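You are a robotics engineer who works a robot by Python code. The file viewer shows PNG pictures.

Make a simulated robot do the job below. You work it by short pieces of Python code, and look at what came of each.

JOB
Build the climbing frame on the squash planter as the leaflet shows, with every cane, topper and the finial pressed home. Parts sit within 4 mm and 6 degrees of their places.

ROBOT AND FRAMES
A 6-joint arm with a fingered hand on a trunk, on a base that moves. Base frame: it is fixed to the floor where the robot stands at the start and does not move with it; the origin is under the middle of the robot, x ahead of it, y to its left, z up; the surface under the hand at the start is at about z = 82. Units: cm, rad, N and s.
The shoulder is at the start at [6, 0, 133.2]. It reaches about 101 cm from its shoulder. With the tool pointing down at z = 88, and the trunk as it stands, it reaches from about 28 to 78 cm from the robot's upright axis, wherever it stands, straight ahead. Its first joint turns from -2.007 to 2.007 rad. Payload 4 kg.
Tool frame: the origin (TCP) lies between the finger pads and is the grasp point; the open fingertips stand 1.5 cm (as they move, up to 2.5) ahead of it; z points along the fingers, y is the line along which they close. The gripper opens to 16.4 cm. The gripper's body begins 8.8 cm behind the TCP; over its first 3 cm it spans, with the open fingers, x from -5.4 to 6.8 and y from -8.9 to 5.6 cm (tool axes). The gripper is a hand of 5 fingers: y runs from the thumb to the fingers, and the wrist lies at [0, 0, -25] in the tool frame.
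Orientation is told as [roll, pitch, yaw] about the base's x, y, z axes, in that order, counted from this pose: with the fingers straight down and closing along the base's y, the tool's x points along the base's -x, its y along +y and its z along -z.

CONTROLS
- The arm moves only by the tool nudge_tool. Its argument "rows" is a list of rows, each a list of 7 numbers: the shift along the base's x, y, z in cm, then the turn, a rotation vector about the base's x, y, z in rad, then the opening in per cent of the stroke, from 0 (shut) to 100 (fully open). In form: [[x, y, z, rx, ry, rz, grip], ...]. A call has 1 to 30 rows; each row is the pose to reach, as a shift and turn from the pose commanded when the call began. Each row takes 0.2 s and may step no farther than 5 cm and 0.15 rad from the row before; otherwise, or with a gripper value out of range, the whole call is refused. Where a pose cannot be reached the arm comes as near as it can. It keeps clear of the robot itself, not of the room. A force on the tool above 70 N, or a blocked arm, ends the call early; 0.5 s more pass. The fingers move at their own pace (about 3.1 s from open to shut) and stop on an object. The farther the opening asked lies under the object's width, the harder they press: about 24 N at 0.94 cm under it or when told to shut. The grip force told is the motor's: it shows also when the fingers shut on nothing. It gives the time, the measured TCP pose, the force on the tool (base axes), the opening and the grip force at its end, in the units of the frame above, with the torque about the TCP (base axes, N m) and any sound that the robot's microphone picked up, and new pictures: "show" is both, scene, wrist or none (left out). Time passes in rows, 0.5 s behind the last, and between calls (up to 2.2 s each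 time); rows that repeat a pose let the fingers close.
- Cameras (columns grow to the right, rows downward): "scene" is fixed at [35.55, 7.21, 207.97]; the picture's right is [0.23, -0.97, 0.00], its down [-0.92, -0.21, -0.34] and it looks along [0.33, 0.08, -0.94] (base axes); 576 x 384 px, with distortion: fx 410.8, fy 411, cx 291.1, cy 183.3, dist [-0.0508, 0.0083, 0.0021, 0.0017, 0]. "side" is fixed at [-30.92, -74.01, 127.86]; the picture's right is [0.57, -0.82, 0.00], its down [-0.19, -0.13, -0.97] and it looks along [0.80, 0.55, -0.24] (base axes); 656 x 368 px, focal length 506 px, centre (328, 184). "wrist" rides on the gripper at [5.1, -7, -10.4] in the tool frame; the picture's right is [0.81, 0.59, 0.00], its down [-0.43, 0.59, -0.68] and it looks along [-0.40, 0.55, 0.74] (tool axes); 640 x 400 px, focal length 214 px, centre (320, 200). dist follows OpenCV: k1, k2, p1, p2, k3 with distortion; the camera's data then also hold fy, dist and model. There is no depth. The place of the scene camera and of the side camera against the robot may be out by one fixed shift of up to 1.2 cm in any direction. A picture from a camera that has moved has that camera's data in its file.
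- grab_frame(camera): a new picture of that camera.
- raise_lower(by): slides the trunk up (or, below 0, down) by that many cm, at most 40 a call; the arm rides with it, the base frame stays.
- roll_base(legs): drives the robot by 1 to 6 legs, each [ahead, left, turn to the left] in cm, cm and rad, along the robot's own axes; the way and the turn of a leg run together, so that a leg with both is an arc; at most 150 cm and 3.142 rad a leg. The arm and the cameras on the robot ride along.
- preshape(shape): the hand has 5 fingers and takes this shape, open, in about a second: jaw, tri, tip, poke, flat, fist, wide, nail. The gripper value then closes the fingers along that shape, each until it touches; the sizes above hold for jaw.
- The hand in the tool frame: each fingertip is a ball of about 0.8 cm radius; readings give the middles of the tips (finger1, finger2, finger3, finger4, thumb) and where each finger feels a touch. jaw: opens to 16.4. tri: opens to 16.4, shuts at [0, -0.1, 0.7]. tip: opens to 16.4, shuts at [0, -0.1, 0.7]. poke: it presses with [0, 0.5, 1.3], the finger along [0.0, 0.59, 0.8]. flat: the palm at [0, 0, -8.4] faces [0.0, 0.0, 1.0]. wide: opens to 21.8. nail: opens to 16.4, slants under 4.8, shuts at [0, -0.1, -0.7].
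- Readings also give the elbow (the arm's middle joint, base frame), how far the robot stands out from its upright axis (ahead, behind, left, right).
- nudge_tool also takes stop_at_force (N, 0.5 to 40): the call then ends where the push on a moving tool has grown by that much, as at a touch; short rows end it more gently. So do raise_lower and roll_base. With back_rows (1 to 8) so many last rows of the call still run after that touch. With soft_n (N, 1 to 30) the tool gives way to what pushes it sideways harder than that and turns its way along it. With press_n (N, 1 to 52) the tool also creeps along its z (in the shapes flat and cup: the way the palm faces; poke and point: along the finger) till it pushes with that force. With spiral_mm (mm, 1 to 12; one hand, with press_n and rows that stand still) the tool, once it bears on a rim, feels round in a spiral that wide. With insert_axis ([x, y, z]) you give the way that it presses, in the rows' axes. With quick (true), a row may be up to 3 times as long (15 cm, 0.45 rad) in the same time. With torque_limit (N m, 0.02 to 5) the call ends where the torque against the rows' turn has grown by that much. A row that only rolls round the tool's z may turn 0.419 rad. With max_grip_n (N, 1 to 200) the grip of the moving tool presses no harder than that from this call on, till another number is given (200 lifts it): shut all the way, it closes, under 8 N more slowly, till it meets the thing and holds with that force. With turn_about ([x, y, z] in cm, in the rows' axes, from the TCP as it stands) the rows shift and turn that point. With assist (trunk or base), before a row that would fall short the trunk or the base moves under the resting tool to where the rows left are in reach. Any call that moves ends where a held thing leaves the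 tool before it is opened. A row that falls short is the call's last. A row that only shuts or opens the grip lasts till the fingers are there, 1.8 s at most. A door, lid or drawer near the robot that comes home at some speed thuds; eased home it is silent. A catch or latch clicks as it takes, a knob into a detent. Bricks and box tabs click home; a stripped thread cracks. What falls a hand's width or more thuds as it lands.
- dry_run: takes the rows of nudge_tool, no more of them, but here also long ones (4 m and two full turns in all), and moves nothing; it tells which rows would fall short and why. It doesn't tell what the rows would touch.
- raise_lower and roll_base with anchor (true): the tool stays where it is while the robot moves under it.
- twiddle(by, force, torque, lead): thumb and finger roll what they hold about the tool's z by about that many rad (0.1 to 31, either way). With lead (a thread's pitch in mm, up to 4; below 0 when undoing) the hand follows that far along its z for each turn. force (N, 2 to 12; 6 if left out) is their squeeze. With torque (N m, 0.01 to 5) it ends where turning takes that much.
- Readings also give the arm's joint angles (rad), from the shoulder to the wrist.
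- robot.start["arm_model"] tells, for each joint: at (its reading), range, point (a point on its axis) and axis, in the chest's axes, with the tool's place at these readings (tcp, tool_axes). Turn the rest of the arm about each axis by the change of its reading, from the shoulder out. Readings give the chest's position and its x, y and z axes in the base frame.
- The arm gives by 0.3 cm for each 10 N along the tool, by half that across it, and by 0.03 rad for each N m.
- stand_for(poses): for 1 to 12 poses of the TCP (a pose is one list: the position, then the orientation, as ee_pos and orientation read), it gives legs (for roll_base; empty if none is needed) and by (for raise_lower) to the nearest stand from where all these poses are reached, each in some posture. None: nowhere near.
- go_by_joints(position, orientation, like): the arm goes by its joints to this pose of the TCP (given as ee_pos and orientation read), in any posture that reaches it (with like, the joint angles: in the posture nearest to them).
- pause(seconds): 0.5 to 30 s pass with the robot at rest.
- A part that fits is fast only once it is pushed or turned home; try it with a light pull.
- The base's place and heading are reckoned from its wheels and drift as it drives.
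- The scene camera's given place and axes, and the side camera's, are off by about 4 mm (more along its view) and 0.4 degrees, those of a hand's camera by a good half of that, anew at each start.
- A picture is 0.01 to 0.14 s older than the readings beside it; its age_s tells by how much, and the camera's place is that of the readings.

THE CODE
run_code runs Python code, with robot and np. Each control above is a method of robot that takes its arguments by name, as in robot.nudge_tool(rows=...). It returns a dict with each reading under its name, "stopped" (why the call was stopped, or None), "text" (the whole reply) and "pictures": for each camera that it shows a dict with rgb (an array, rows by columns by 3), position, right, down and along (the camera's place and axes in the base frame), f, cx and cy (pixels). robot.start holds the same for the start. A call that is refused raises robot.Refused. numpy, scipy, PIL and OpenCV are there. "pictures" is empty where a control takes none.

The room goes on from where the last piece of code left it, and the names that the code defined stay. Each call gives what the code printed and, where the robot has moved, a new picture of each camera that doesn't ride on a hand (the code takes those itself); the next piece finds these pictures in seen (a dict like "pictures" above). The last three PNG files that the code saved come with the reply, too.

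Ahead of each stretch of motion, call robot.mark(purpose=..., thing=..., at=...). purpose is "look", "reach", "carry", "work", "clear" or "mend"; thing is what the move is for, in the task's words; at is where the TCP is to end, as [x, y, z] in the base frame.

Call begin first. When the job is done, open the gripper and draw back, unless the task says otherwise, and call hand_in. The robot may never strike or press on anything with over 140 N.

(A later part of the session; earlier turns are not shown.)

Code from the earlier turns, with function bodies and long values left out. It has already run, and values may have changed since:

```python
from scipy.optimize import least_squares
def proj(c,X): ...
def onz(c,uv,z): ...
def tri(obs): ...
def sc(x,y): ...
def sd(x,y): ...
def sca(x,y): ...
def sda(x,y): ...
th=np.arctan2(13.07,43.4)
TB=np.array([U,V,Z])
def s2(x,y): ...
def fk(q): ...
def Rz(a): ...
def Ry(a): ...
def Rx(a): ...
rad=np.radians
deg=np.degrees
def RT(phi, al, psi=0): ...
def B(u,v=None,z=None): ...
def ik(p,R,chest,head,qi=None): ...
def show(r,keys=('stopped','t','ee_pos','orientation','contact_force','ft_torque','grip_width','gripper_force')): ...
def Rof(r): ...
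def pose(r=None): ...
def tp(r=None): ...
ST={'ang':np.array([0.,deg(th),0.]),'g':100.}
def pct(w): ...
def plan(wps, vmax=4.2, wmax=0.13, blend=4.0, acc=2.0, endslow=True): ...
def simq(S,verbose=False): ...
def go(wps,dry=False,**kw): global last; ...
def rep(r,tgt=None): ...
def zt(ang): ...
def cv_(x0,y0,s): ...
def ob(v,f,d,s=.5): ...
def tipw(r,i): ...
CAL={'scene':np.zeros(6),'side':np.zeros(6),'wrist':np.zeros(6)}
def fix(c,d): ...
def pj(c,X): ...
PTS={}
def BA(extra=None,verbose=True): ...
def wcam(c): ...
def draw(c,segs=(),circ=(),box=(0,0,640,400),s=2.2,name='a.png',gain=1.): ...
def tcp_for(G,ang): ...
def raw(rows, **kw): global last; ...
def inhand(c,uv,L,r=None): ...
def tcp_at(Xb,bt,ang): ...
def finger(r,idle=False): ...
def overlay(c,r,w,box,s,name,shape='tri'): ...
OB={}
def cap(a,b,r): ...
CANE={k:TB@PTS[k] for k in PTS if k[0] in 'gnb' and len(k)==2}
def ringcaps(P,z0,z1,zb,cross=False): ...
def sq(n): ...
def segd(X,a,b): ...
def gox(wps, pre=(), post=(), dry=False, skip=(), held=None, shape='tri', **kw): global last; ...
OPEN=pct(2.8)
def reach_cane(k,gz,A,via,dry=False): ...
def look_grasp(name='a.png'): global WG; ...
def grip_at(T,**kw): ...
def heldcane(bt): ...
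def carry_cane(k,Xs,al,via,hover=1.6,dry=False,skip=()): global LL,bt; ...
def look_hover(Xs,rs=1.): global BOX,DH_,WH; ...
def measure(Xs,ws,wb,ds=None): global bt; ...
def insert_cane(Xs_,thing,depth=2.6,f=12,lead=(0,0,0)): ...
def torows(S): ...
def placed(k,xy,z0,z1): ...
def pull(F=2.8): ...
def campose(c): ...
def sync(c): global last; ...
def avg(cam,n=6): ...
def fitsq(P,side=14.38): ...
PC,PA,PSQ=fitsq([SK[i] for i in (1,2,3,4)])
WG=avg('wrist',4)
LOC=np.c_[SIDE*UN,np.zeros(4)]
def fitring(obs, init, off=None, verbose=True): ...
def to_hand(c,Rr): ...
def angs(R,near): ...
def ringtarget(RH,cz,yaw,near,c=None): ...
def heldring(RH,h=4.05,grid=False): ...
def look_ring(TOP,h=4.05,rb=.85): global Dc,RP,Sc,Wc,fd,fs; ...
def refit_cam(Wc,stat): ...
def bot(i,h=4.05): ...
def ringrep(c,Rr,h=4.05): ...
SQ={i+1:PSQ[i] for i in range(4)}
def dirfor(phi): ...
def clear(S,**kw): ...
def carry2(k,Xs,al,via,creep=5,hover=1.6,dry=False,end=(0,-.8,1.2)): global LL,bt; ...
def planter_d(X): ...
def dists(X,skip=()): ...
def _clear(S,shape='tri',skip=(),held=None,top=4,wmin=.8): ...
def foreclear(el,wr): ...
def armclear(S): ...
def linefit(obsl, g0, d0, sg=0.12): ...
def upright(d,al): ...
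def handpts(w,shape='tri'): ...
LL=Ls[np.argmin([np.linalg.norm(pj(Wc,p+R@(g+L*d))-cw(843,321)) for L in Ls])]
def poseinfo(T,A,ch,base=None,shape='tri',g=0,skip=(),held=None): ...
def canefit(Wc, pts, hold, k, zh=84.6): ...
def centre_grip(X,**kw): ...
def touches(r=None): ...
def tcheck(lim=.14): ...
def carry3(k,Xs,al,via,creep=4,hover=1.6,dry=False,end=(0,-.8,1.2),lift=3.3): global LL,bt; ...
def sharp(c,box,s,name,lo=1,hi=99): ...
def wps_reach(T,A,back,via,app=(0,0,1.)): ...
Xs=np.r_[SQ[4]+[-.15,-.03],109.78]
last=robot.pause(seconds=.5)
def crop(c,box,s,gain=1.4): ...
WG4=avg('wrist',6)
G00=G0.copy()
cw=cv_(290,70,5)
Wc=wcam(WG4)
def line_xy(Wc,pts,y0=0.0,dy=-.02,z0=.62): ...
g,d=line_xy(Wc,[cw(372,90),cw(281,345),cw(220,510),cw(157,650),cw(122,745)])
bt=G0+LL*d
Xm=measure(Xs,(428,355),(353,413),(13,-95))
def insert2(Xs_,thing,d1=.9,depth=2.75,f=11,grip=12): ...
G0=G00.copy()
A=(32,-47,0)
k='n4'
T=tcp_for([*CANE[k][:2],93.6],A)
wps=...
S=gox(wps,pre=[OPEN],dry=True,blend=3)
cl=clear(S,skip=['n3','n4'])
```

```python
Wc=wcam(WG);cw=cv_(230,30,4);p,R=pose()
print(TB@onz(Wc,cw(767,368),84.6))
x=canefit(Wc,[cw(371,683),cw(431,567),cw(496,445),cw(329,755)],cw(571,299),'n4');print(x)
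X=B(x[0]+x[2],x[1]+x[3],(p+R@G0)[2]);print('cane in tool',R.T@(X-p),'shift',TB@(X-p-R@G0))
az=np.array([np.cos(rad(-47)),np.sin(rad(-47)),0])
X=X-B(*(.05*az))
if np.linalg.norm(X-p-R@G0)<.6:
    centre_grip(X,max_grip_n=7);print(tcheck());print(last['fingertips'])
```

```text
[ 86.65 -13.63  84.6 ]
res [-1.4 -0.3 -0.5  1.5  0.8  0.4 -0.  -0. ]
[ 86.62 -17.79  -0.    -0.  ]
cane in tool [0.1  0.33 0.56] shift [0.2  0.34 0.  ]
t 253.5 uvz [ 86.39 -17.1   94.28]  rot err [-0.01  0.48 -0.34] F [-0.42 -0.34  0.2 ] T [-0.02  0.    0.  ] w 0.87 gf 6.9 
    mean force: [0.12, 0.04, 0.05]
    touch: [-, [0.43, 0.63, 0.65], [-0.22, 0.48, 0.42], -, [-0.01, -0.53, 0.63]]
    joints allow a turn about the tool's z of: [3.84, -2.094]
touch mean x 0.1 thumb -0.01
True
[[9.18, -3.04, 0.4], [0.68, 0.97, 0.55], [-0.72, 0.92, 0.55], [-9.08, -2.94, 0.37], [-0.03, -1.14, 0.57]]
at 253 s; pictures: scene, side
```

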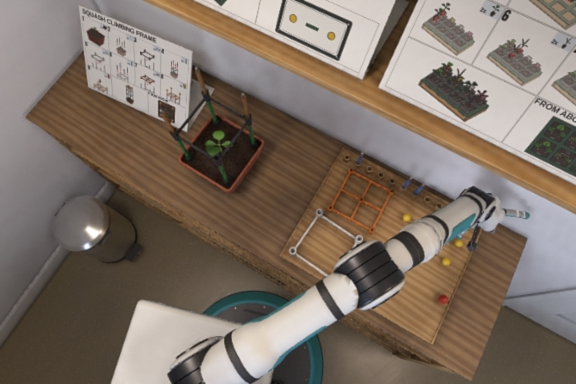

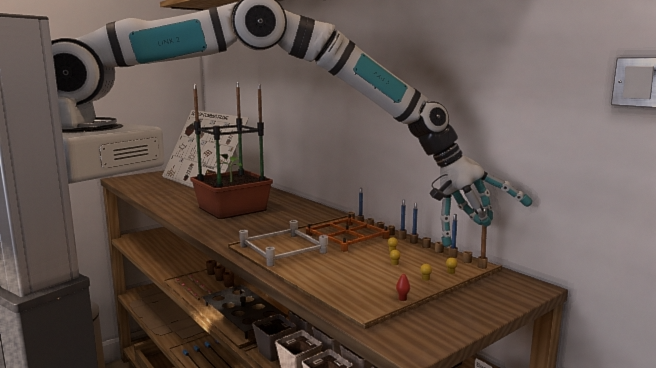

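```python
Xs=np.r_[SQ[3]+[-.17,-.05],109.78]
via=[((80,-9,106),-43),((63,36,123.2),-12)]
S=carry3('n4',Xs,-5,via,creep=4,dry=True,end=(.5,-3,.9))
cl=clear(S[3:],skip=['n4'],held=heldcane(bt));print(cl)
_tc=tcheck
def tcheck(lim=.22): return _tc(lim)
if min(c[1][0] for c in cl)>.8:
    r=carry3('n4',Xs,-5,via,creep=4,end=(.5,-3,.9))
    if r: look_hover(Xs)
```

```text
rows 24 maxdq 0.17 lim [1.16 0.21 0.37 2.34 0.61 2.03] j6 [0.35 0.8 ] clear [('k', (0.96, 9, 23.0)), ('board', (1.58, 9, 0.0)), ('wall', (1.81, 4, 0.0)), ('b4', (3.59, 2, 0.0)), ('forearm-shelf', (9.65, 0, 0))]
[('k', (0.96, 9, 20.0)), ('g4', (3.81, 9, 20.0)), ('b4', (3.95, 9, 0.3)), ('wall', (5.41, 4, 0.0)), ('forearm-shelf', (9.65, 0, 0))]
t 254.4 uvz [ 86.46 -17.2   97.52]  rot err [-0.01  0.48 -0.34] F [ 0.11  0.66 -1.3 ] T [-0.02  0.03 -0.01] w 0.87 gf 6.8 
    touch: [-, [0.38, 0.63, 0.74], [-0.32, 0.53, 0.56], -, [0.07, -0.51, 0.64]]
    joints allow a turn about the tool's z of: [3.84, -1.92]
touch mean x 0.03 thumb 0.07
rows 23 maxdq 0.16 lim [1.16 0.21 0.37 2.34 0.61 2.04] j6 [0.35 0.8 ] clear [('k', (0.96, 9, 22.0)), ('wall', (2.49, 4, 0.0)), ('g4', (3.81, 9, 22.0)), ('b4', (3.98, 9, 2.0)), ('forearm-shelf', (9.64, 0, 0))]
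t 260.0 uvz [ 58.33  55.15 122.84] err [-0.04  0.11 -0.04] rot err [ 0.21 -0.19 -0.03] F [ 1.03 -0.31  0.2 ] T [-0.03  0.    0.  ] w 0.87 gf 7.3 
    touch: [-, [0.41, 0.54, 0.8], [-0.29, 0.56, 0.49], -, [0.07, -0.58, 0.56]]
    joints allow a turn about the tool's z of: [3.316, -2.618]
pred bottom px [394.47 460.94] socket px [423.78 350.56]
at 260 s; pictures: scene, side, a.png, b.png
```

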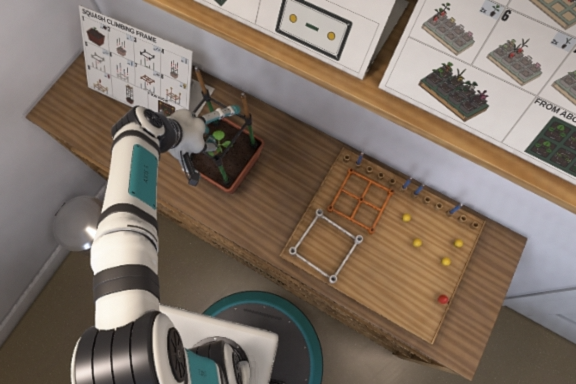

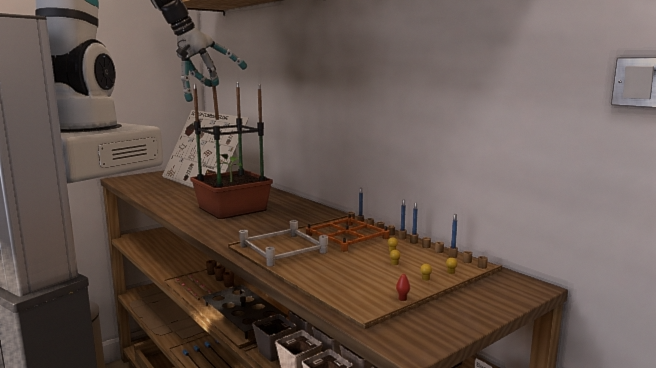

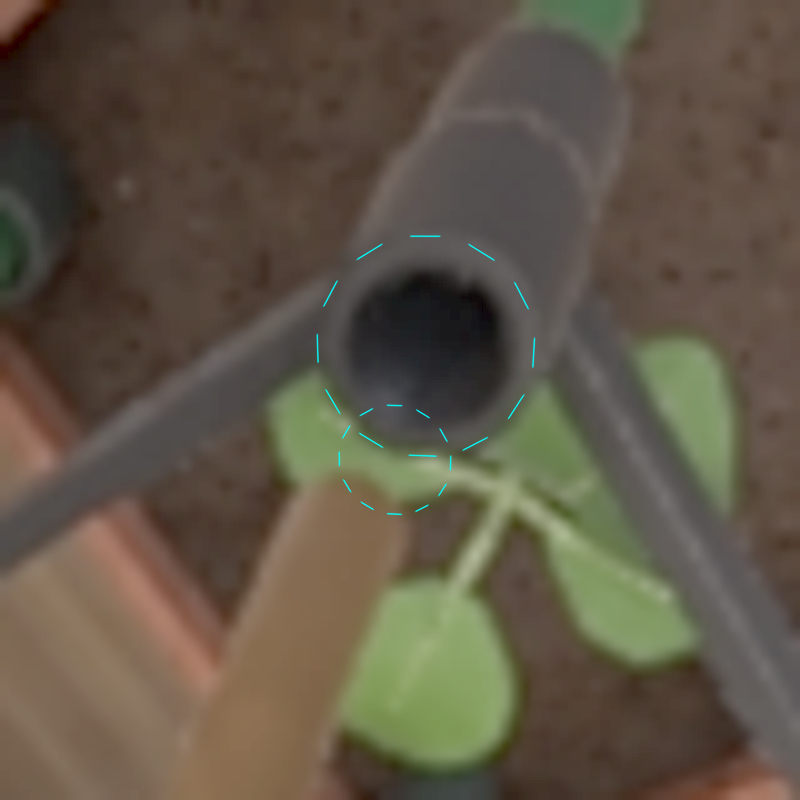

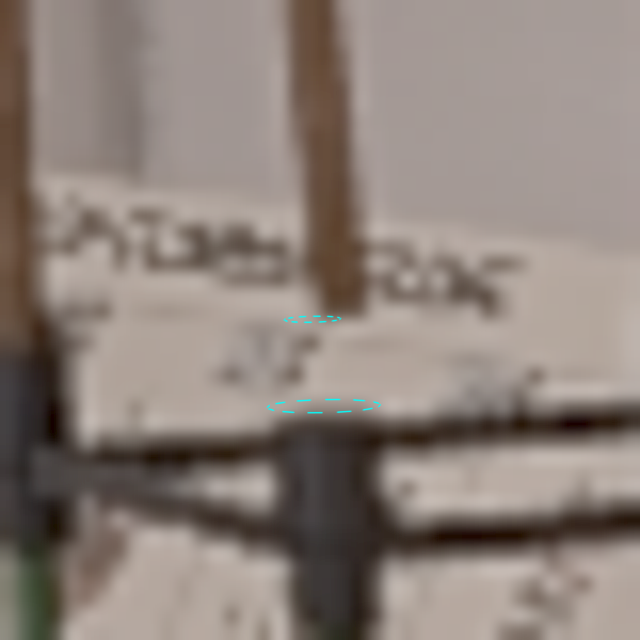

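```python
Xm=measure(Xs,(427,350),(349,523),(14,-102))
r=insert2(Xm,'brown cane')
```

```text
socket [ 58.63  54.99 109.78] foot-socket [0.55 0.35 1.71] L 10.82 res [ 0.17  0.04 -0.91  0.14  0.57] upright [25.05 -5.    0.66]
t 262.2 uvz [ 58.45  55.   121.23] err [ 0.08 -0.06  0.97] rot err [-0.34  3.53  2.72] F [0.64 0.3  1.6 ] T [ 0.01 -0.02 -0.01] w 0.82 gf 7.2 STOP:stopped in row 8: the force on the tool changed by as much as was asked; the commanded pose now lies on the row's line, as far along as the tool got
    touch: [-, [0.46, 0.56, 0.7], [-0.35, 0.48, 0.49], -, [0.01, -0.53, 0.49]]
    joints allow a turn about the tool's z of: [3.491, -2.443]
    stopped in row 8: the force on the tool changed by as much as was asked; the commanded pose now lies on the row's line, as far along as the tool got
foot-socket [ 0.04 -0.1   0.07]
at 262 s; pictures: scene, side
```

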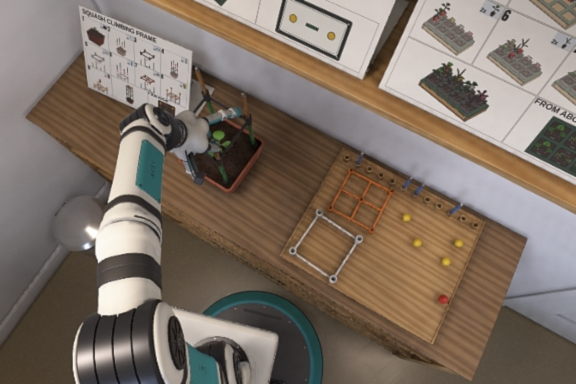

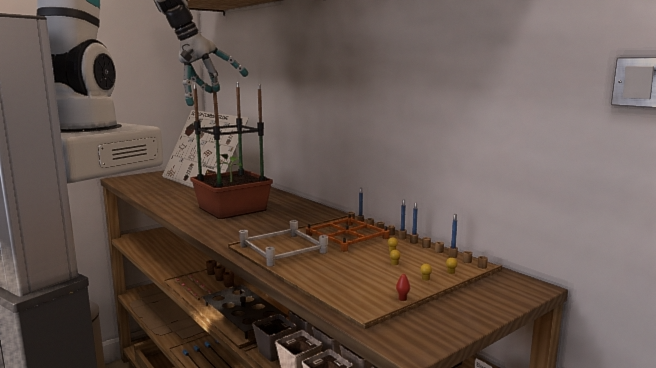

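```python
look_hover(Xm)
```

```text
pred bottom px [400.33 403.3 ] socket px [413.78 411.2 ]
at 262 s; pictures: a.png, b.png
```

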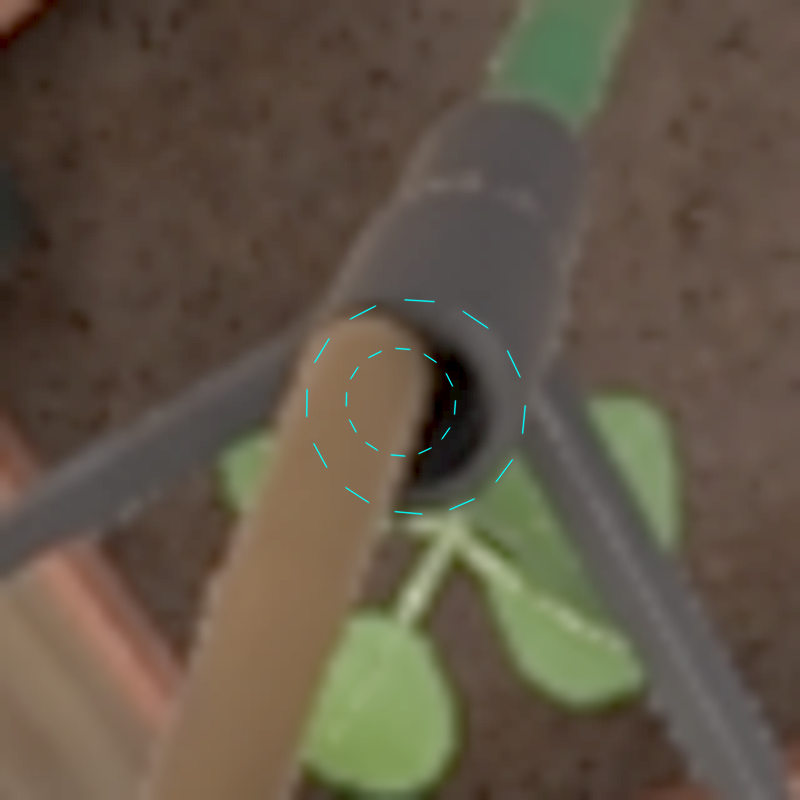

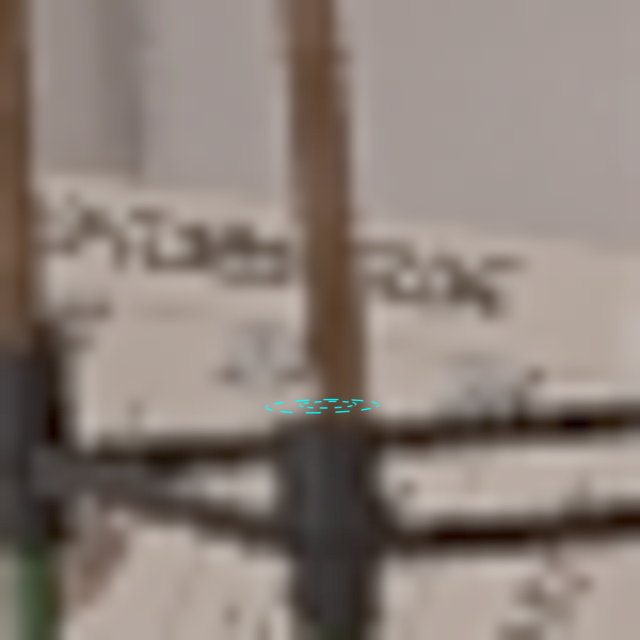

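```python
Xm=measure(Xm,(411,410),(370,373),(14,0))
def insert2(Xs_,thing,d1=.9,depth=2.75,f=11,grip=12,h=.5):
    A=upright(bt-G0,ST['ang'][1])
    T1=tcp_at(Xs_+[0,0,h],bt,A);T2=tcp_at(Xs_+[0,0,-d1],bt,A);T3=tcp_at(Xs_+[0,0,-depth],bt,A)
    robot.mark(purpose='work',thing=thing,at=list(B(T3+[0,0,depth-2.0])))
    r=go([(T1,A,0,.5),(T2,A,0,.5)],blend=.3,stop_at_force=4);ST['ang']=np.array(A)
    e=TB@(pose()[0]+pose()[1]@bt)-Xs_;print('foot-socket',e)
    if e[2]>-.5: return None
    dz=-depth-e[2];n=int(np.ceil(-dz/.5))
    r=raw([[0,0,0,0]]+[[0,0,dz*(i+1)/n,0] for i in range(n)],max_grip_n=grip,stop_at_force=f)
    print('foot-socket',TB@(pose()[0]+pose()[1]@bt)-Xs_);return r
r=insert2(Xm,'brown cane',h=.45)
```

```text
socket [ 58.65  54.96 109.78] foot-socket [ 0.08 -0.47  0.02] L 10.84 res [ 0.68 -0.08 -0.77  0.53  0.18] upright [24.71 -5.   -3.72]
t 264.3 uvz [ 58.44  55.06 120.25] err [ 0.04  0.02 -0.03] rot err [-0.15 -0.22 -0.01] F [ 0.68  0.52 -1.2 ] T [-0.01 -0.03  0.04] w 0.78 gf 6.8 
    touch: [-, [0.37, 0.56, 0.73], [-0.3, 0.5, 0.54], -, [0.04, -0.57, 0.61]]
    joints allow a turn about the tool's z of: [3.316, -2.618]
foot-socket [ 0.09  0.01 -0.93]
t 266.1 uvz [ 58.39  55.14 119.18]  rot err [-0.2  -0.32 -0.13] F [-0.87 -1.62  2.1 ] T [-0.   -0.02  0.02] w 0.78 gf 12.0 STOP:stopped in row 5: the force on the tool changed by as much as was asked; the commanded pose now lies on the row's line, as far along as the tool got
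    touch: [-, [0.46, 0.48, 0.67], [-0.39, 0.42, 0.46], -, [-0.05, -0.47, 0.59]]
    joints allow a turn about the tool's z of: [3.316, -2.618]
    heard: snap
    stopped in row 5: the force on the tool changed by as much as was asked; the commanded pose now lies on the row's line, as far along as the tool got
foot-socket [ 0.07  0.08 -2.  ]
at 266 s; pictures: scene, side
```

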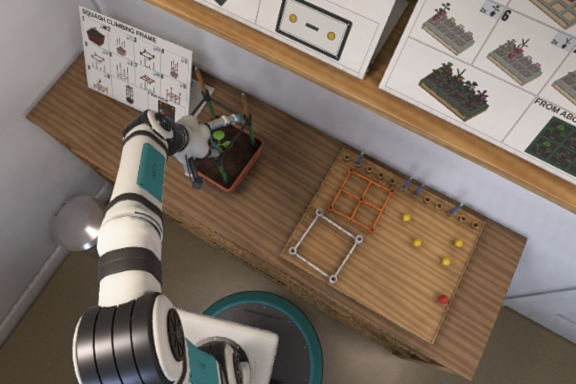

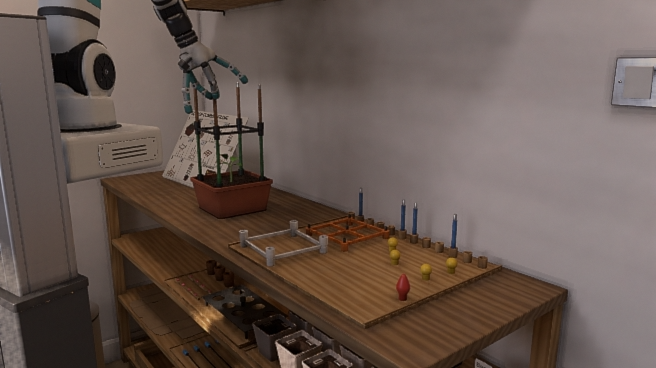

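```python
placed('n4',Xm,107.75,121.15)
print(OB['w'][:2],OB['o'][:1],OB['k'][:1],OB['y1'],OB['red'])
W4=np.array([51.11,27.78])
for ch in (126,130,134,138,141,144):
    print('chest',ch)
    print('  wpick',poseinfo(np.r_[W4,85.7],(0,40,0),ch,g=pct(4),skip=['w']))
    print('  whover',poseinfo(np.r_[SQ[4],127],(0,42,0),ch)[:4],poseinfo(np.r_[SQ[4],127],(4.5,-45,87),ch)[:4])
    for k in('b1','b2','b3','b4'):
        A=(43,-47,0);print('  ',k,poseinfo(tcp_for([*CANE[k][:2],90.6],A),A,ch,g=OPEN,skip=[k])[:(5 if ch==126 else 3)])
    for s,al in((1,0),(2,0),(4,10),(3,-5)):
        A=(36,al,0);print('   s',s,poseinfo(tcp_for([*SQ[s],133.1],A),A,ch)[:(5 if ch==126 else 4)])
    print('  gpick',poseinfo(np.r_[68.82,24.14,84.5],(0,45,0),ch,g=pct(4),skip=['o','w'])[:4])
    print('  ghover',poseinfo(np.r_[SQ[4],136],(0,42,0),ch)[:4],poseinfo(np.r_[SQ[4],136],(4.5,-45,87),ch)[:4])
```

```text
.52,  0.53,  0.  ,  1.3 , -0.08,  1.31, -1.47]), np.float64(0.0), np.float64(0.1), np.float64(6.3))
   b1 (array([ 0.13,  1.15,  0.  ,  1.4 , -1.41,  0.61,  0.64]), np.float64(0.0), np.float64(0.8))
   b2 (array([ 0.4 ,  1.14,  0.  ,  1.42, -1.65,  0.46,  0.65]), np.float64(0.0), np.float64(0.95))
   b3 (array([ 0.47,  1.15,  0.  ,  1.4 , -1.69,  0.42,  0.63]), np.float64(0.0), np.float64(0.99))
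   b4 (array([ 0.67,  1.22,  0.  ,  1.25, -1.65,  0.3 ,  0.42]), np.float64(0.0), np.float64(1.11))
   s 1 (array([-0.49,  0.49,  0.  ,  1.31, -0.54,  0.94, -0.55]), np.float64(0.0), np.float64(0.48), np.float64(5.65))
   s 2 (array([-0.29,  0.21,  0.  ,  1.7 , -0.5 ,  0.75, -0.7 ]), np.float64(0.0), np.float64(0.53), np.float64(6.3))
   s 4 (array([-0.66,  0.18,  0.  ,  1.74, -0.59,  0.84, -0.47]), np.float64(0.0), np.float64(0.5), np.float64(19.79))
   s 3 (array([-0.53, -0.05,  0.  ,  2.01, -0.65,  0.88, -0.32]), np.float64(0.0), np.float64(0.26), np.float64(20.61))
  gpick (array([ 0.33,  1.04,  0.  ,  1.67,  0.  ,  0.43, -2.4 ]), np.float64(0.0), np.float64(0.6), np.float64(13.57))
  ghover (array([-0.49,  0.51,  0.  ,  1.11,  0.  ,  1.53, -1.52]), np.float64(0.0), np.float64(-0.11), np.float64(4.92)) (array([-0.52,  0.51,  0.  ,  1.11, -0.08,  1.53, -1.49]), np.float64(0.0), np.float64(-0.11), np.float64(6.3))
chest 134
  wpick (array([ 0.25,  0.96,  0.  ,  2.18,  0.03,  0.  , -2.26]), np.float64(0.0), np.float64(0.39), np.float64(14.8), [('board', (1.7, 2, 0.0)), ('o', (8.75, 4, 0.0)), ('planter', (18.61, 3, 0.0))])
  whover (array([-0.49,  0.55,  0.  ,  1.36,  0.  ,  1.23, -1.52]), np.float64(0.0), np.float64(0.19), np.float64(4.92)) (array([-0.52,  0.55,  0.  ,  1.36, -0.08,  1.23, -1.46]), np.float64(0.0), np.float64(0.19), np.float64(6.3))
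   b1 (array([ 0.13,  1.25,  0.  ,  1.33, -1.45,  0.61,  0.68]), np.float64(0.0), np.float64(0.8))
   b2 (array([ 0.4 ,  1.24,  0.  ,  1.36, -1.71,  0.47,  0.71]), np.float64(0.0), np.float64(0.95))
   b3 (array([ 0.47,  1.25,  0.  ,  1.33, -1.75,  0.43,  0.7 ]), np.float64(0.0), np.float64(0.99))
   b4 (array([ 0.67,  1.32,  0.  ,  1.17, -1.72,  0.3 ,  0.49]), np.float64(0.0), np.float64(1.11))
   s 1 (array([-0.49,  0.51,  0.  ,  1.38, -0.58,  0.86, -0.49]), np.float64(0.0), np.float64(0.55), np.float64(5.65))
   s 2 (array([-0.29,  0.24,  0.  ,  1.76, -0.55,  0.67, -0.63]), np.float64(0.0), np.float64(0.56), np.float64(6.3))
   s 4 (array([-0.66,  0.22,  0.  ,  1.8 , -0.64,  0.76, -0.4 ]), np.float64(0.0), np.float64(0.53), np.float64(19.79))
   s 3 (array([-0.53, -0.02,  0.  ,  2.07, -0.7 ,  0.8 , -0.23]), np.float64(0.0), np.float64(0.3), np.float64(20.61))
  gpick (array([ 0.33,  1.14,  0.  ,  1.61,  0.  ,  0.4 , -2.4 ]), np.float64(0.0), np.float64(0.6), np.float64(12.24))
  ghover (array([-0.49,  0.51,  0.  ,  1.2 ,  0.  ,  1.43, -1.52]), np.float64(0.0), np.float64(-0.01), np.float64(4.92)) (array([-0.52,  0.51,  0.  ,  1.2 , -0.08,  1.43, -1.48]), np.float64(0.0), np.float64(-0.01), np.float64(6.3))
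chest 138
  wpick (array([0.25, 1.08, 0.  , 2.1 , 3.14, 0.04, 0.92]), np.float64(0.0), np.float64(-0.28), np.float64(12.97), [('board', (1.7, 2, 0.0)), ('o', (8.75, 4, 0.0)), ('planter', (18.61, 3, 0.0))])
  whover (array([-0.49,  0.59,  0.  ,  1.41,  0.  ,  1.14, -1.52]), np.float64(0.0), np.float64(0.27), np.float64(4.92)) (array([-0.52,  0.59,  0.  ,  1.41, -0.09,  1.15, -1.46]), np.float64(0.0), np.float64(0.27), np.float64(6.3))
   b1 (array([ 0.13,  1.35,  0.  ,  1.25, -1.47,  0.61,  0.72]), np.float64(0.0), np.float64(0.81))
   b2 (array([ 0.4 ,  1.34,  0.  ,  1.27, -1.74,  0.47,  0.76]), np.float64(0.0), np.float64(0.95))
   b3 (array([ 0.47,  1.35,  0.  ,  1.25, -1.79,  0.43,  0.74]), np.float64(0.0), np.float64(0.98))
   b4 (array([ 0.67,  1.42,  0.  ,  1.08, -1.75,  0.31,  0.53]), np.float64(0.0), np.float64(1.04))
   s 1 (array([-0.49,  0.54,  0.  ,  1.43, -0.62,  0.79, -0.43]), np.float64(0.0), np.float64(0.62), np.float64(5.65))
   s 2 (array([-0.29,  0.29,  0.  ,  1.81, -0.62,  0.59, -0.54]), np.float64(0.0), np.float64(0.6), np.float64(6.3))
   s 4 (array([-0.66,  0.26,  0.  ,  1.85, -0.71,  0.69, -0.31]), np.float64(0.0), np.float64(0.57), np.float64(19.79))
   s 3 (array([-0.53,  0.04,  0.  ,  2.13, -0.78,  0.72, -0.13]), np.float64(0.0), np.float64(0.35), np.float64(20.61))
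  gpick (array([ 0.33,  1.24,  0.  ,  1.53,  0.  ,  0.37, -2.4 ]), np.float64(0.0), np.float64(0.6), np.float64(11.24))
  ghover (array([-0.49,  0.52,  0.  ,  1.28,  0.  ,  1.33, -1.52]), np.float64(0.0), np.float64(0.08), np.float64(4.92)) (array([-0.52,  0.52,  0.  ,  1.28, -0.08,  1.34, -1.47]), np.float64(0.0), np.float64(0.08), np.float64(6.3))
chest 141
  wpick (array([0.25, 1.17, 0.  , 2.04, 3.14, 0.07, 0.92]), np.float64(0.0), np.float64(-0.28), np.float64(11.94), [('board', (1.7, 2, 0.0)), ('o', (8.75, 4, 0.0)), ('planter', (18.61, 3, 0.0))])
  whover (array([-0.49,  0.62,  0.  ,  1.44,  0.  ,  1.08, -1.52]), np.float64(0.0), np.float64(0.33), np.float64(4.92)) (array([-0.52,  0.62,  0.  ,  1.44, -0.09,  1.09, -1.45]), np.float64(0.0), np.float64(0.33), np.float64(6.3))
   b1 (array([ 0.13,  1.43,  0.  ,  1.17, -1.48,  0.61,  0.73]), np.float64(0.0), np.float64(0.81))
   b2 (array([ 0.4 ,  1.42,  0.  ,  1.2 , -1.76,  0.47,  0.77]), np.float64(0.0), np.float64(0.94))
   b3 (array([ 0.47,  1.43,  0.  ,  1.17, -1.8 ,  0.43,  0.75]), np.float64(0.0), np.float64(0.98))
   b4 (array([ 0.67,  1.51,  0.  ,  0.99, -1.75,  0.31,  0.53]), np.float64(0.0), np.float64(0.96))
   s 1 (array([-0.49,  0.57,  0.  ,  1.47, -0.66,  0.74, -0.38]), np.float64(0.0), np.float64(0.67), np.float64(5.65))
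   s 2 (array([-0.29,  0.32,  0.  ,  1.84, -0.69,  0.54, -0.46]), np.float64(0.0), np.float64(0.64), np.float64(6.3))
   s 4 (array([-0.66,  0.3 ,  0.  ,  1.88, -0.77,  0.64, -0.24]), np.float64(0.0), np.float64(0.61), np.float64(19.79))
   s 3 (array([-0.53,  0.08,  0.  ,  2.16, -0.84,  0.67, -0.04]), np.float64(0.0), np.float64(0.4), np.float64(20.61))
  gpick (array([ 0.33,  1.32,  0.  ,  1.47,  0.  ,  0.36, -2.4 ]), np.float64(0.0), np.float64(0.6), np.float64(10.73))
  ghover (array([-0.49,  0.54,  0.  ,  1.33,  0.  ,  1.27, -1.52]), np.float64(0.0), np.float64(0.15), np.float64(4.92)) (array([-0.52,  0.54,  0.  ,  1.33, -0.08,  1.27, -1.47]), np.float64(0.0), np.float64(0.14), np.float64(6.3))
chest 144
  wpick (array([0.25, 1.26, 0.  , 1.97, 3.14, 0.09, 0.92]), np.float64(0.0), np.float64(-0.28), np.float64(11.18), [('board', (1.7, 2, 0.0)), ('o', (8.75, 4, 0.0)), ('planter', (18.61, 3, 0.0))])
  whover (array([-0.49,  0.66,  0.  ,  1.46,  0.  ,  1.03, -1.52]), np.float64(0.0), np.float64(0.39), np.float64(4.92)) (array([-0.52,  0.66,  0.  ,  1.46, -0.09,  1.03, -1.44]), np.float64(0.0), np.float64(0.38), np.float64(6.3))
   b1 (array([ 0.13,  1.52,  0.  ,  1.09, -1.48,  0.61,  0.72]), np.float64(0.0), np.float64(0.81))
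   b2 (array([ 0.4 ,  1.5 ,  0.  ,  1.12, -1.76,  0.47,  0.77]), np.float64(0.0), np.float64(0.94))
   b3 (array([ 0.47,  1.52,  0.  ,  1.09, -1.8 ,  0.43,  0.75]), np.float64(0.0), np.float64(0.98))
   b4 (array([ 0.67,  1.6 ,  0.  ,  0.89, -1.72,  0.3 ,  0.49]), np.float64(0.0), np.float64(0.86))
   s 1 (array([-0.49,  0.61,  0.  ,  1.49, -0.7 ,  0.7 , -0.32]), np.float64(0.0), np.float64(0.72), np.float64(5.65))
   s 2 (array([-0.29,  0.37,  0.  ,  1.87, -0.76,  0.49, -0.37]), np.float64(0.0), np.float64(0.68), np.float64(6.3))
   s 4 (array([-0.66,  0.34,  0.  ,  1.9 , -0.83,  0.59, -0.15]), np.float64(0.0), np.float64(0.66), np.float64(19.79))
   s 3 (array([-0.53,  0.13,  0.  ,  2.18, -0.92,  0.62,  0.06]), np.float64(0.0), np.float64(0.38), np.float64(20.61))
  gpick (array([ 0.33,  1.4 ,  0.  ,  1.39,  0.  ,  0.35, -2.4 ]), np.float64(0.0), np.float64(0.6), np.float64(10.44))
  ghover (array([-0.49,  0.56,  0.  ,  1.38,  0.  ,  1.2 , -1.52]), np.float64(0.0), np.float64(0.21), np.float64(4.92)) (array([-0.52,  0.56,  0.  ,  1.38, -0.08,  1.21, -1.46]), np.float64(0.0), np.float64(0.21), np.float64(6.3))
at 266 s; pictures: none, as the robot has not moved
```

```python
G4=pct(4);A=(0,-5,44.9);T=np.r_[W4+[.05,-.1],85.7];p=tp()
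wps=[(p-4.5*zt(ST['ang'])+[0,0,.4],None,OPEN,2.5),((53,40,120),(8,-5,15),G4),((51.3,29,104),(0,-5,40),G4),(T+[0,0,6],A,G4),(T,A,G4,1.3)]
S=gox(wps,pre=[OPEN],dry=True,blend=3);cl=clear(S,skip=['n4','w']);print(cl,len(S));print(simq(S)[1].round(2)[::2])
if min(c[1][0] for c in cl)>1 and len(S)<30 and simq(S)[0]['maxdq'].max()<.25:
    robot.mark(purpose='reach',thing='white ring',at=list(B(T)))
    gox(wps,pre=[OPEN],blend=3)
    WG=avg('wrist',4);p,R=pose()
    draw(wcam(WG),circ=[(PTS['w%d'%i],1.) for i in(1,2,3,4)]+[(B(*tp()[:2],86.56),.3)],name='a.png',gain=1.2)
    draw(wcam(WG),circ=[(B(*tp()[:2],86.56),1.)],box=(270,130,380,240),s=8,name='b.png',gain=1.2)
    Dd=fix(avg('side',8),CAL['side']);c=pj(Dd,B(*PC,115)).round().astype(int)
    draw(Dd,circ=[(B(*q,121.15),.4) for q in PSQ]+[(B(*q,109.78),1) for q in PSQ],box=(c[0]-48,c[1]-35,c[0]+48,c[1]+35),s=12,name='c.png',gain=1.5)
```

```text
rows 19 maxdq 0.24 lim [1.48 0.19 0.18 2.38 0.51 0.77] j6 [0.13 0.91] clear [('n4', (0.51, 3, 0.3)), ('w', (0.75, 3, 17.0)), ('board', (1.7, 2, 17.0)), ('n1', (8.09, 4, 0.0)), ('forearm-shelf', (15.2, 0, 0))]
[('board', (1.7, 2, 17.0)), ('n1', (8.09, 4, 0.0)), ('o', (8.63, 4, 17.0)), ('k', (8.91, 2, 0.0)), ('forearm-shelf', (15.2, 0, 0))] 18
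[[-0.46  0.1   0.    2.05 -0.48  0.75 -0.34]
 [-0.47  0.02  0.    2.03 -0.42  0.85 -0.42]
 [-0.3  -0.08  0.    2.15 -0.23  0.87 -0.86]
 [-0.1  -0.12  0.    2.23 -0.08  0.91 -1.32]
 [ 0.04 -0.04  0.    2.33 -0.04  0.78 -1.67]
 [ 0.18  0.1   0.    2.38 -0.01  0.64 -2.  ]
 [ 0.24  0.32  0.    2.39  0.    0.43 -2.16]
 [ 0.25  0.54  0.    2.36  0.    0.25 -2.22]
 [ 0.25  0.64  0.    2.33  0.    0.18 -2.23]
 [ 0.25  0.71  0.    2.3   0.    0.13 -2.23]]
rows 19 maxdq 0.24 lim [1.48 0.19 0.18 2.38 0.51 0.77] j6 [0.13 0.91] clear [('n4', (0.51, 3, 0.3)), ('w', (0.75, 3, 17.0)), ('board', (1.7, 2, 17.0)), ('n1', (8.09, 4, 0.0)), ('forearm-shelf', (15.2, 0, 0))]
t 271.7 uvz [51.12 27.4  85.57] err [-0.04 -0.28 -0.13] rot err [0.09 0.23 0.12] F [ 0.03 -0.1  -0.1 ] T [-0.02  0.01  0.  ] w 3.83 gf 0.2 
    joints allow a turn about the tool's z of: [5.236, -0.698]
at 272 s; pictures: scene, side, a.png, b.png, c.png
```

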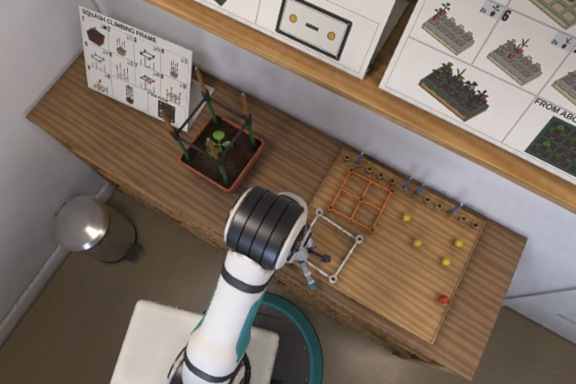

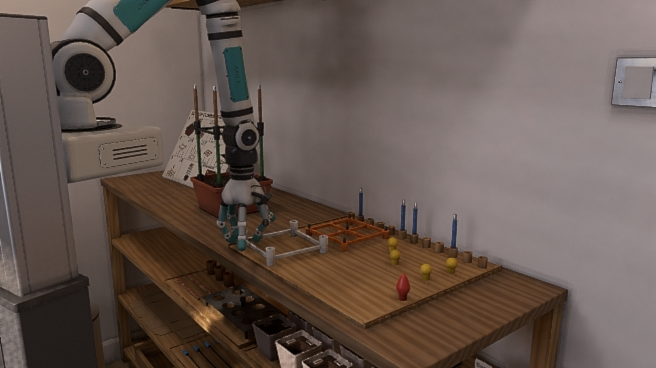

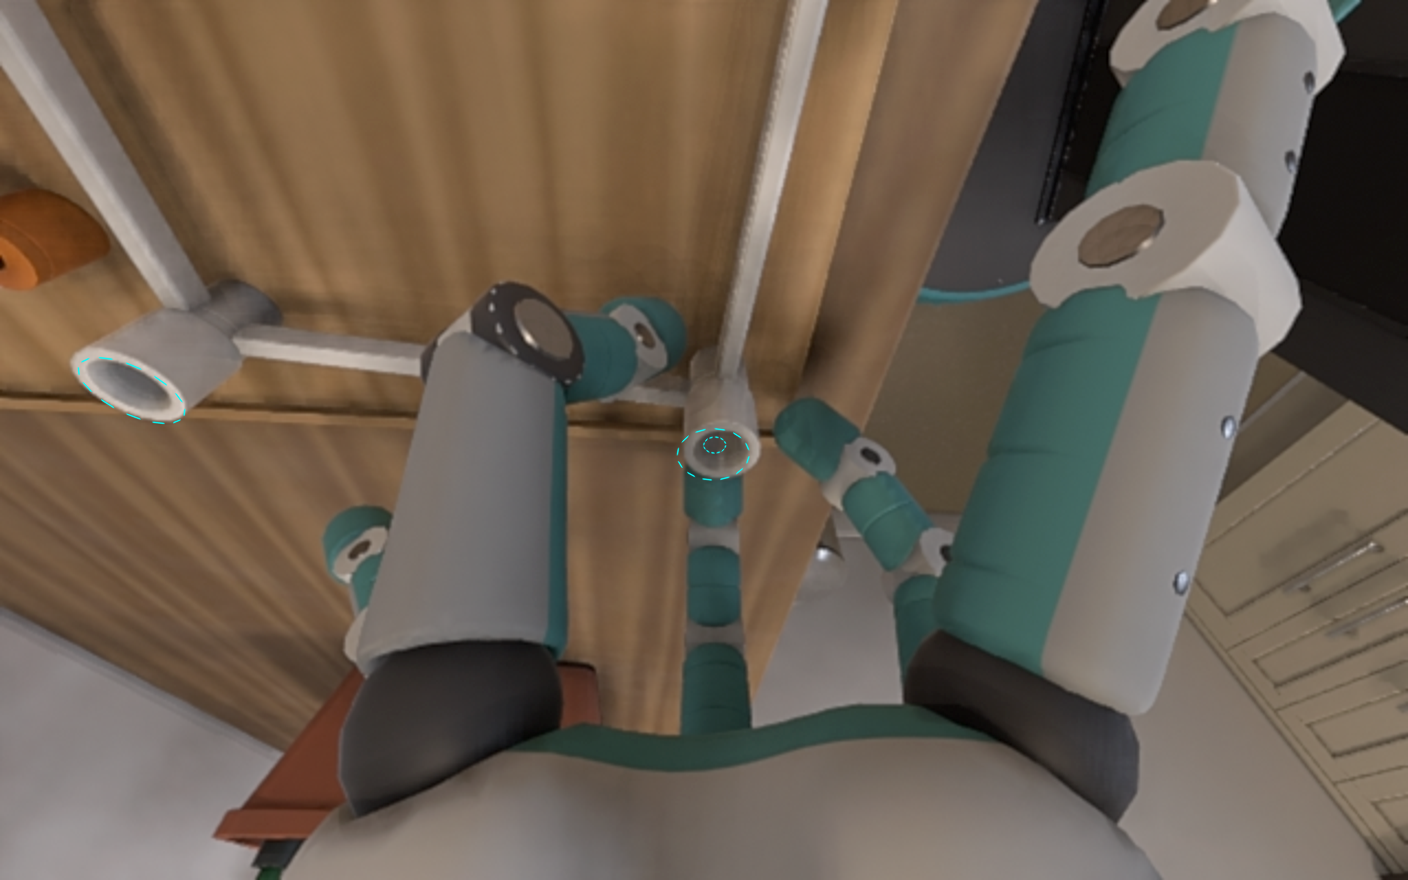

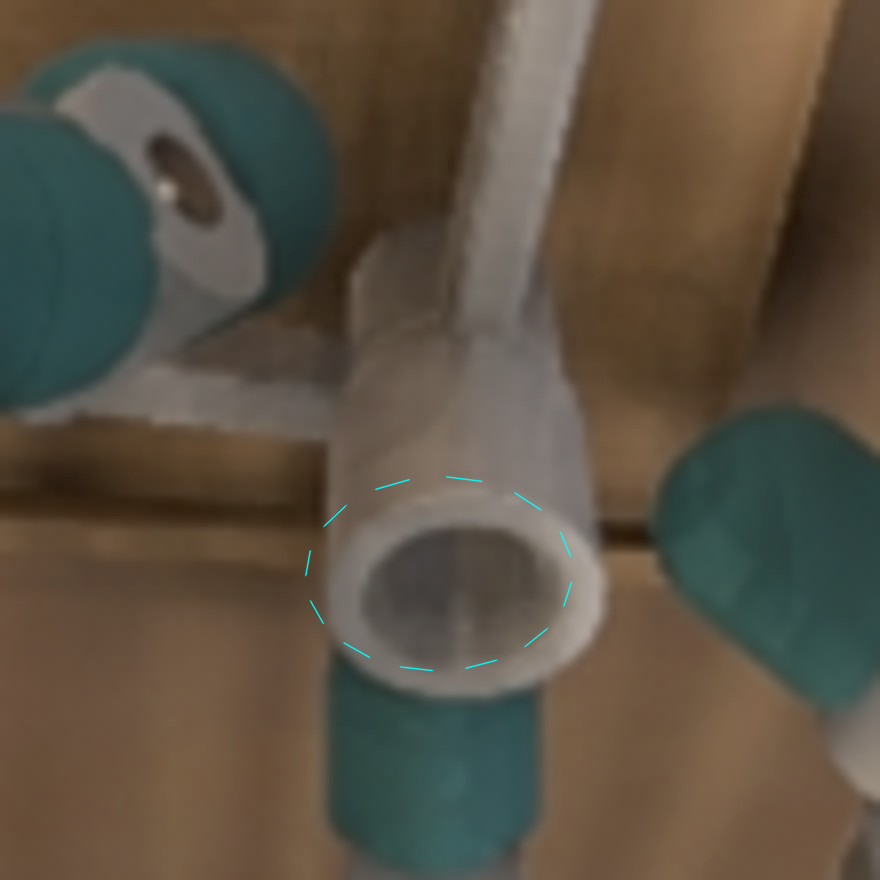

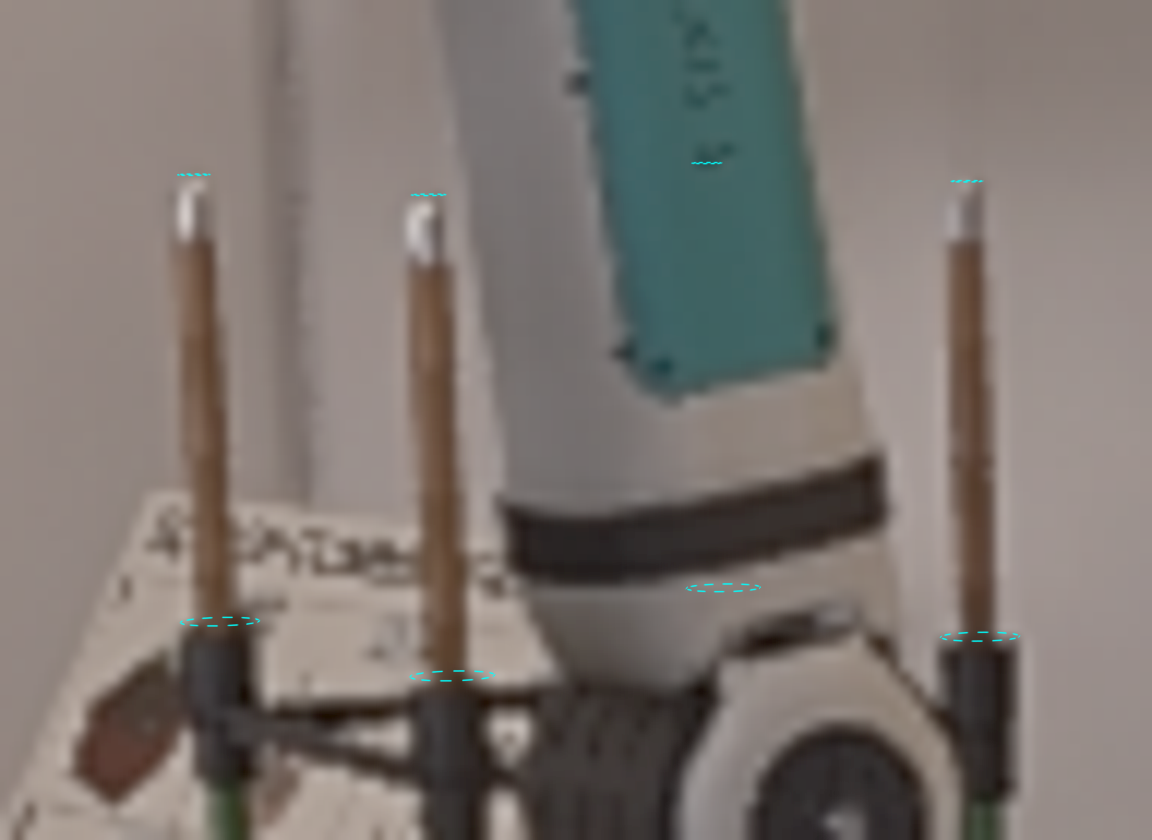

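```python
Wc=wcam(WG);Xc=TB@onz(Wc,cv_(270,130,8)(466,594),86.56);X1=TB@onz(Wc,cv_(0,0,2.2)(128,386),86.56);print(Xc,X1,np.linalg.norm(Xc-X1))
d=Xc-tp();d[2]=0.05;d[:2]*=.8
raw([[*d,ST['g']],[*d,0],[*d,0]],max_grip_n=200)
t=touches()
if t and t[1] and t[2] and t[4]:
    p,R=pose();yaw=deg(np.arctan2(*(X1-Xc)[[1,0]]));print('yaw',yaw)
    Rr=Rz(rad(yaw)-th);c=B(*tp()[:2],86.56)-Rr@LOC[3];RH=to_hand(c,Rr)
    robot.mark(purpose='carry',thing='white ring',at=list(B(*SQ[4],127)))
    last=robot.raise_lower(by=14);rep(last);print(last['chest position'],last['joint angles'])
    TOP=121.15;look_ring(TOP)
```

```text
[50.9  27.53 86.56] [65.46 26.3  86.56] 14.611737116846518
t 273.8 uvz [50.97 27.53 85.58]  rot err [0.09 0.23 0.12] F [ 0.52  0.36 -0.7 ] T [ 0.02 -0.    0.02] w 1.61 gf 18.5 
    mean force: [0.03, 0.14, 0.21]
    touch: [-, [0.7, 0.68, 0.64], [-0.61, 0.76, 0.57], -, [0.15, -1.08, 0.6]]
    joints allow a turn about the tool's z of: [5.236, -0.698]
yaw -4.852757395016102
t 276.0 uvz [51.01 27.57 99.56]  rot err [0.2  0.27 0.12] F [ 0.72  0.74 -1.2 ] T [0.06 0.04 0.01] w 1.69 gf 24.0 
    touch: [-, [0.69, 0.73, 0.53], [-0.62, 0.53, 0.58], -, [0.14, -1.18, 0.58]]
[17.13, 20.43, 139.95] [0.25, 0.707, 0.0, 2.307, 0.021, 0.131, -2.25]
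at 276 s; pictures: scene, side, a.png, b.png, c.png
```

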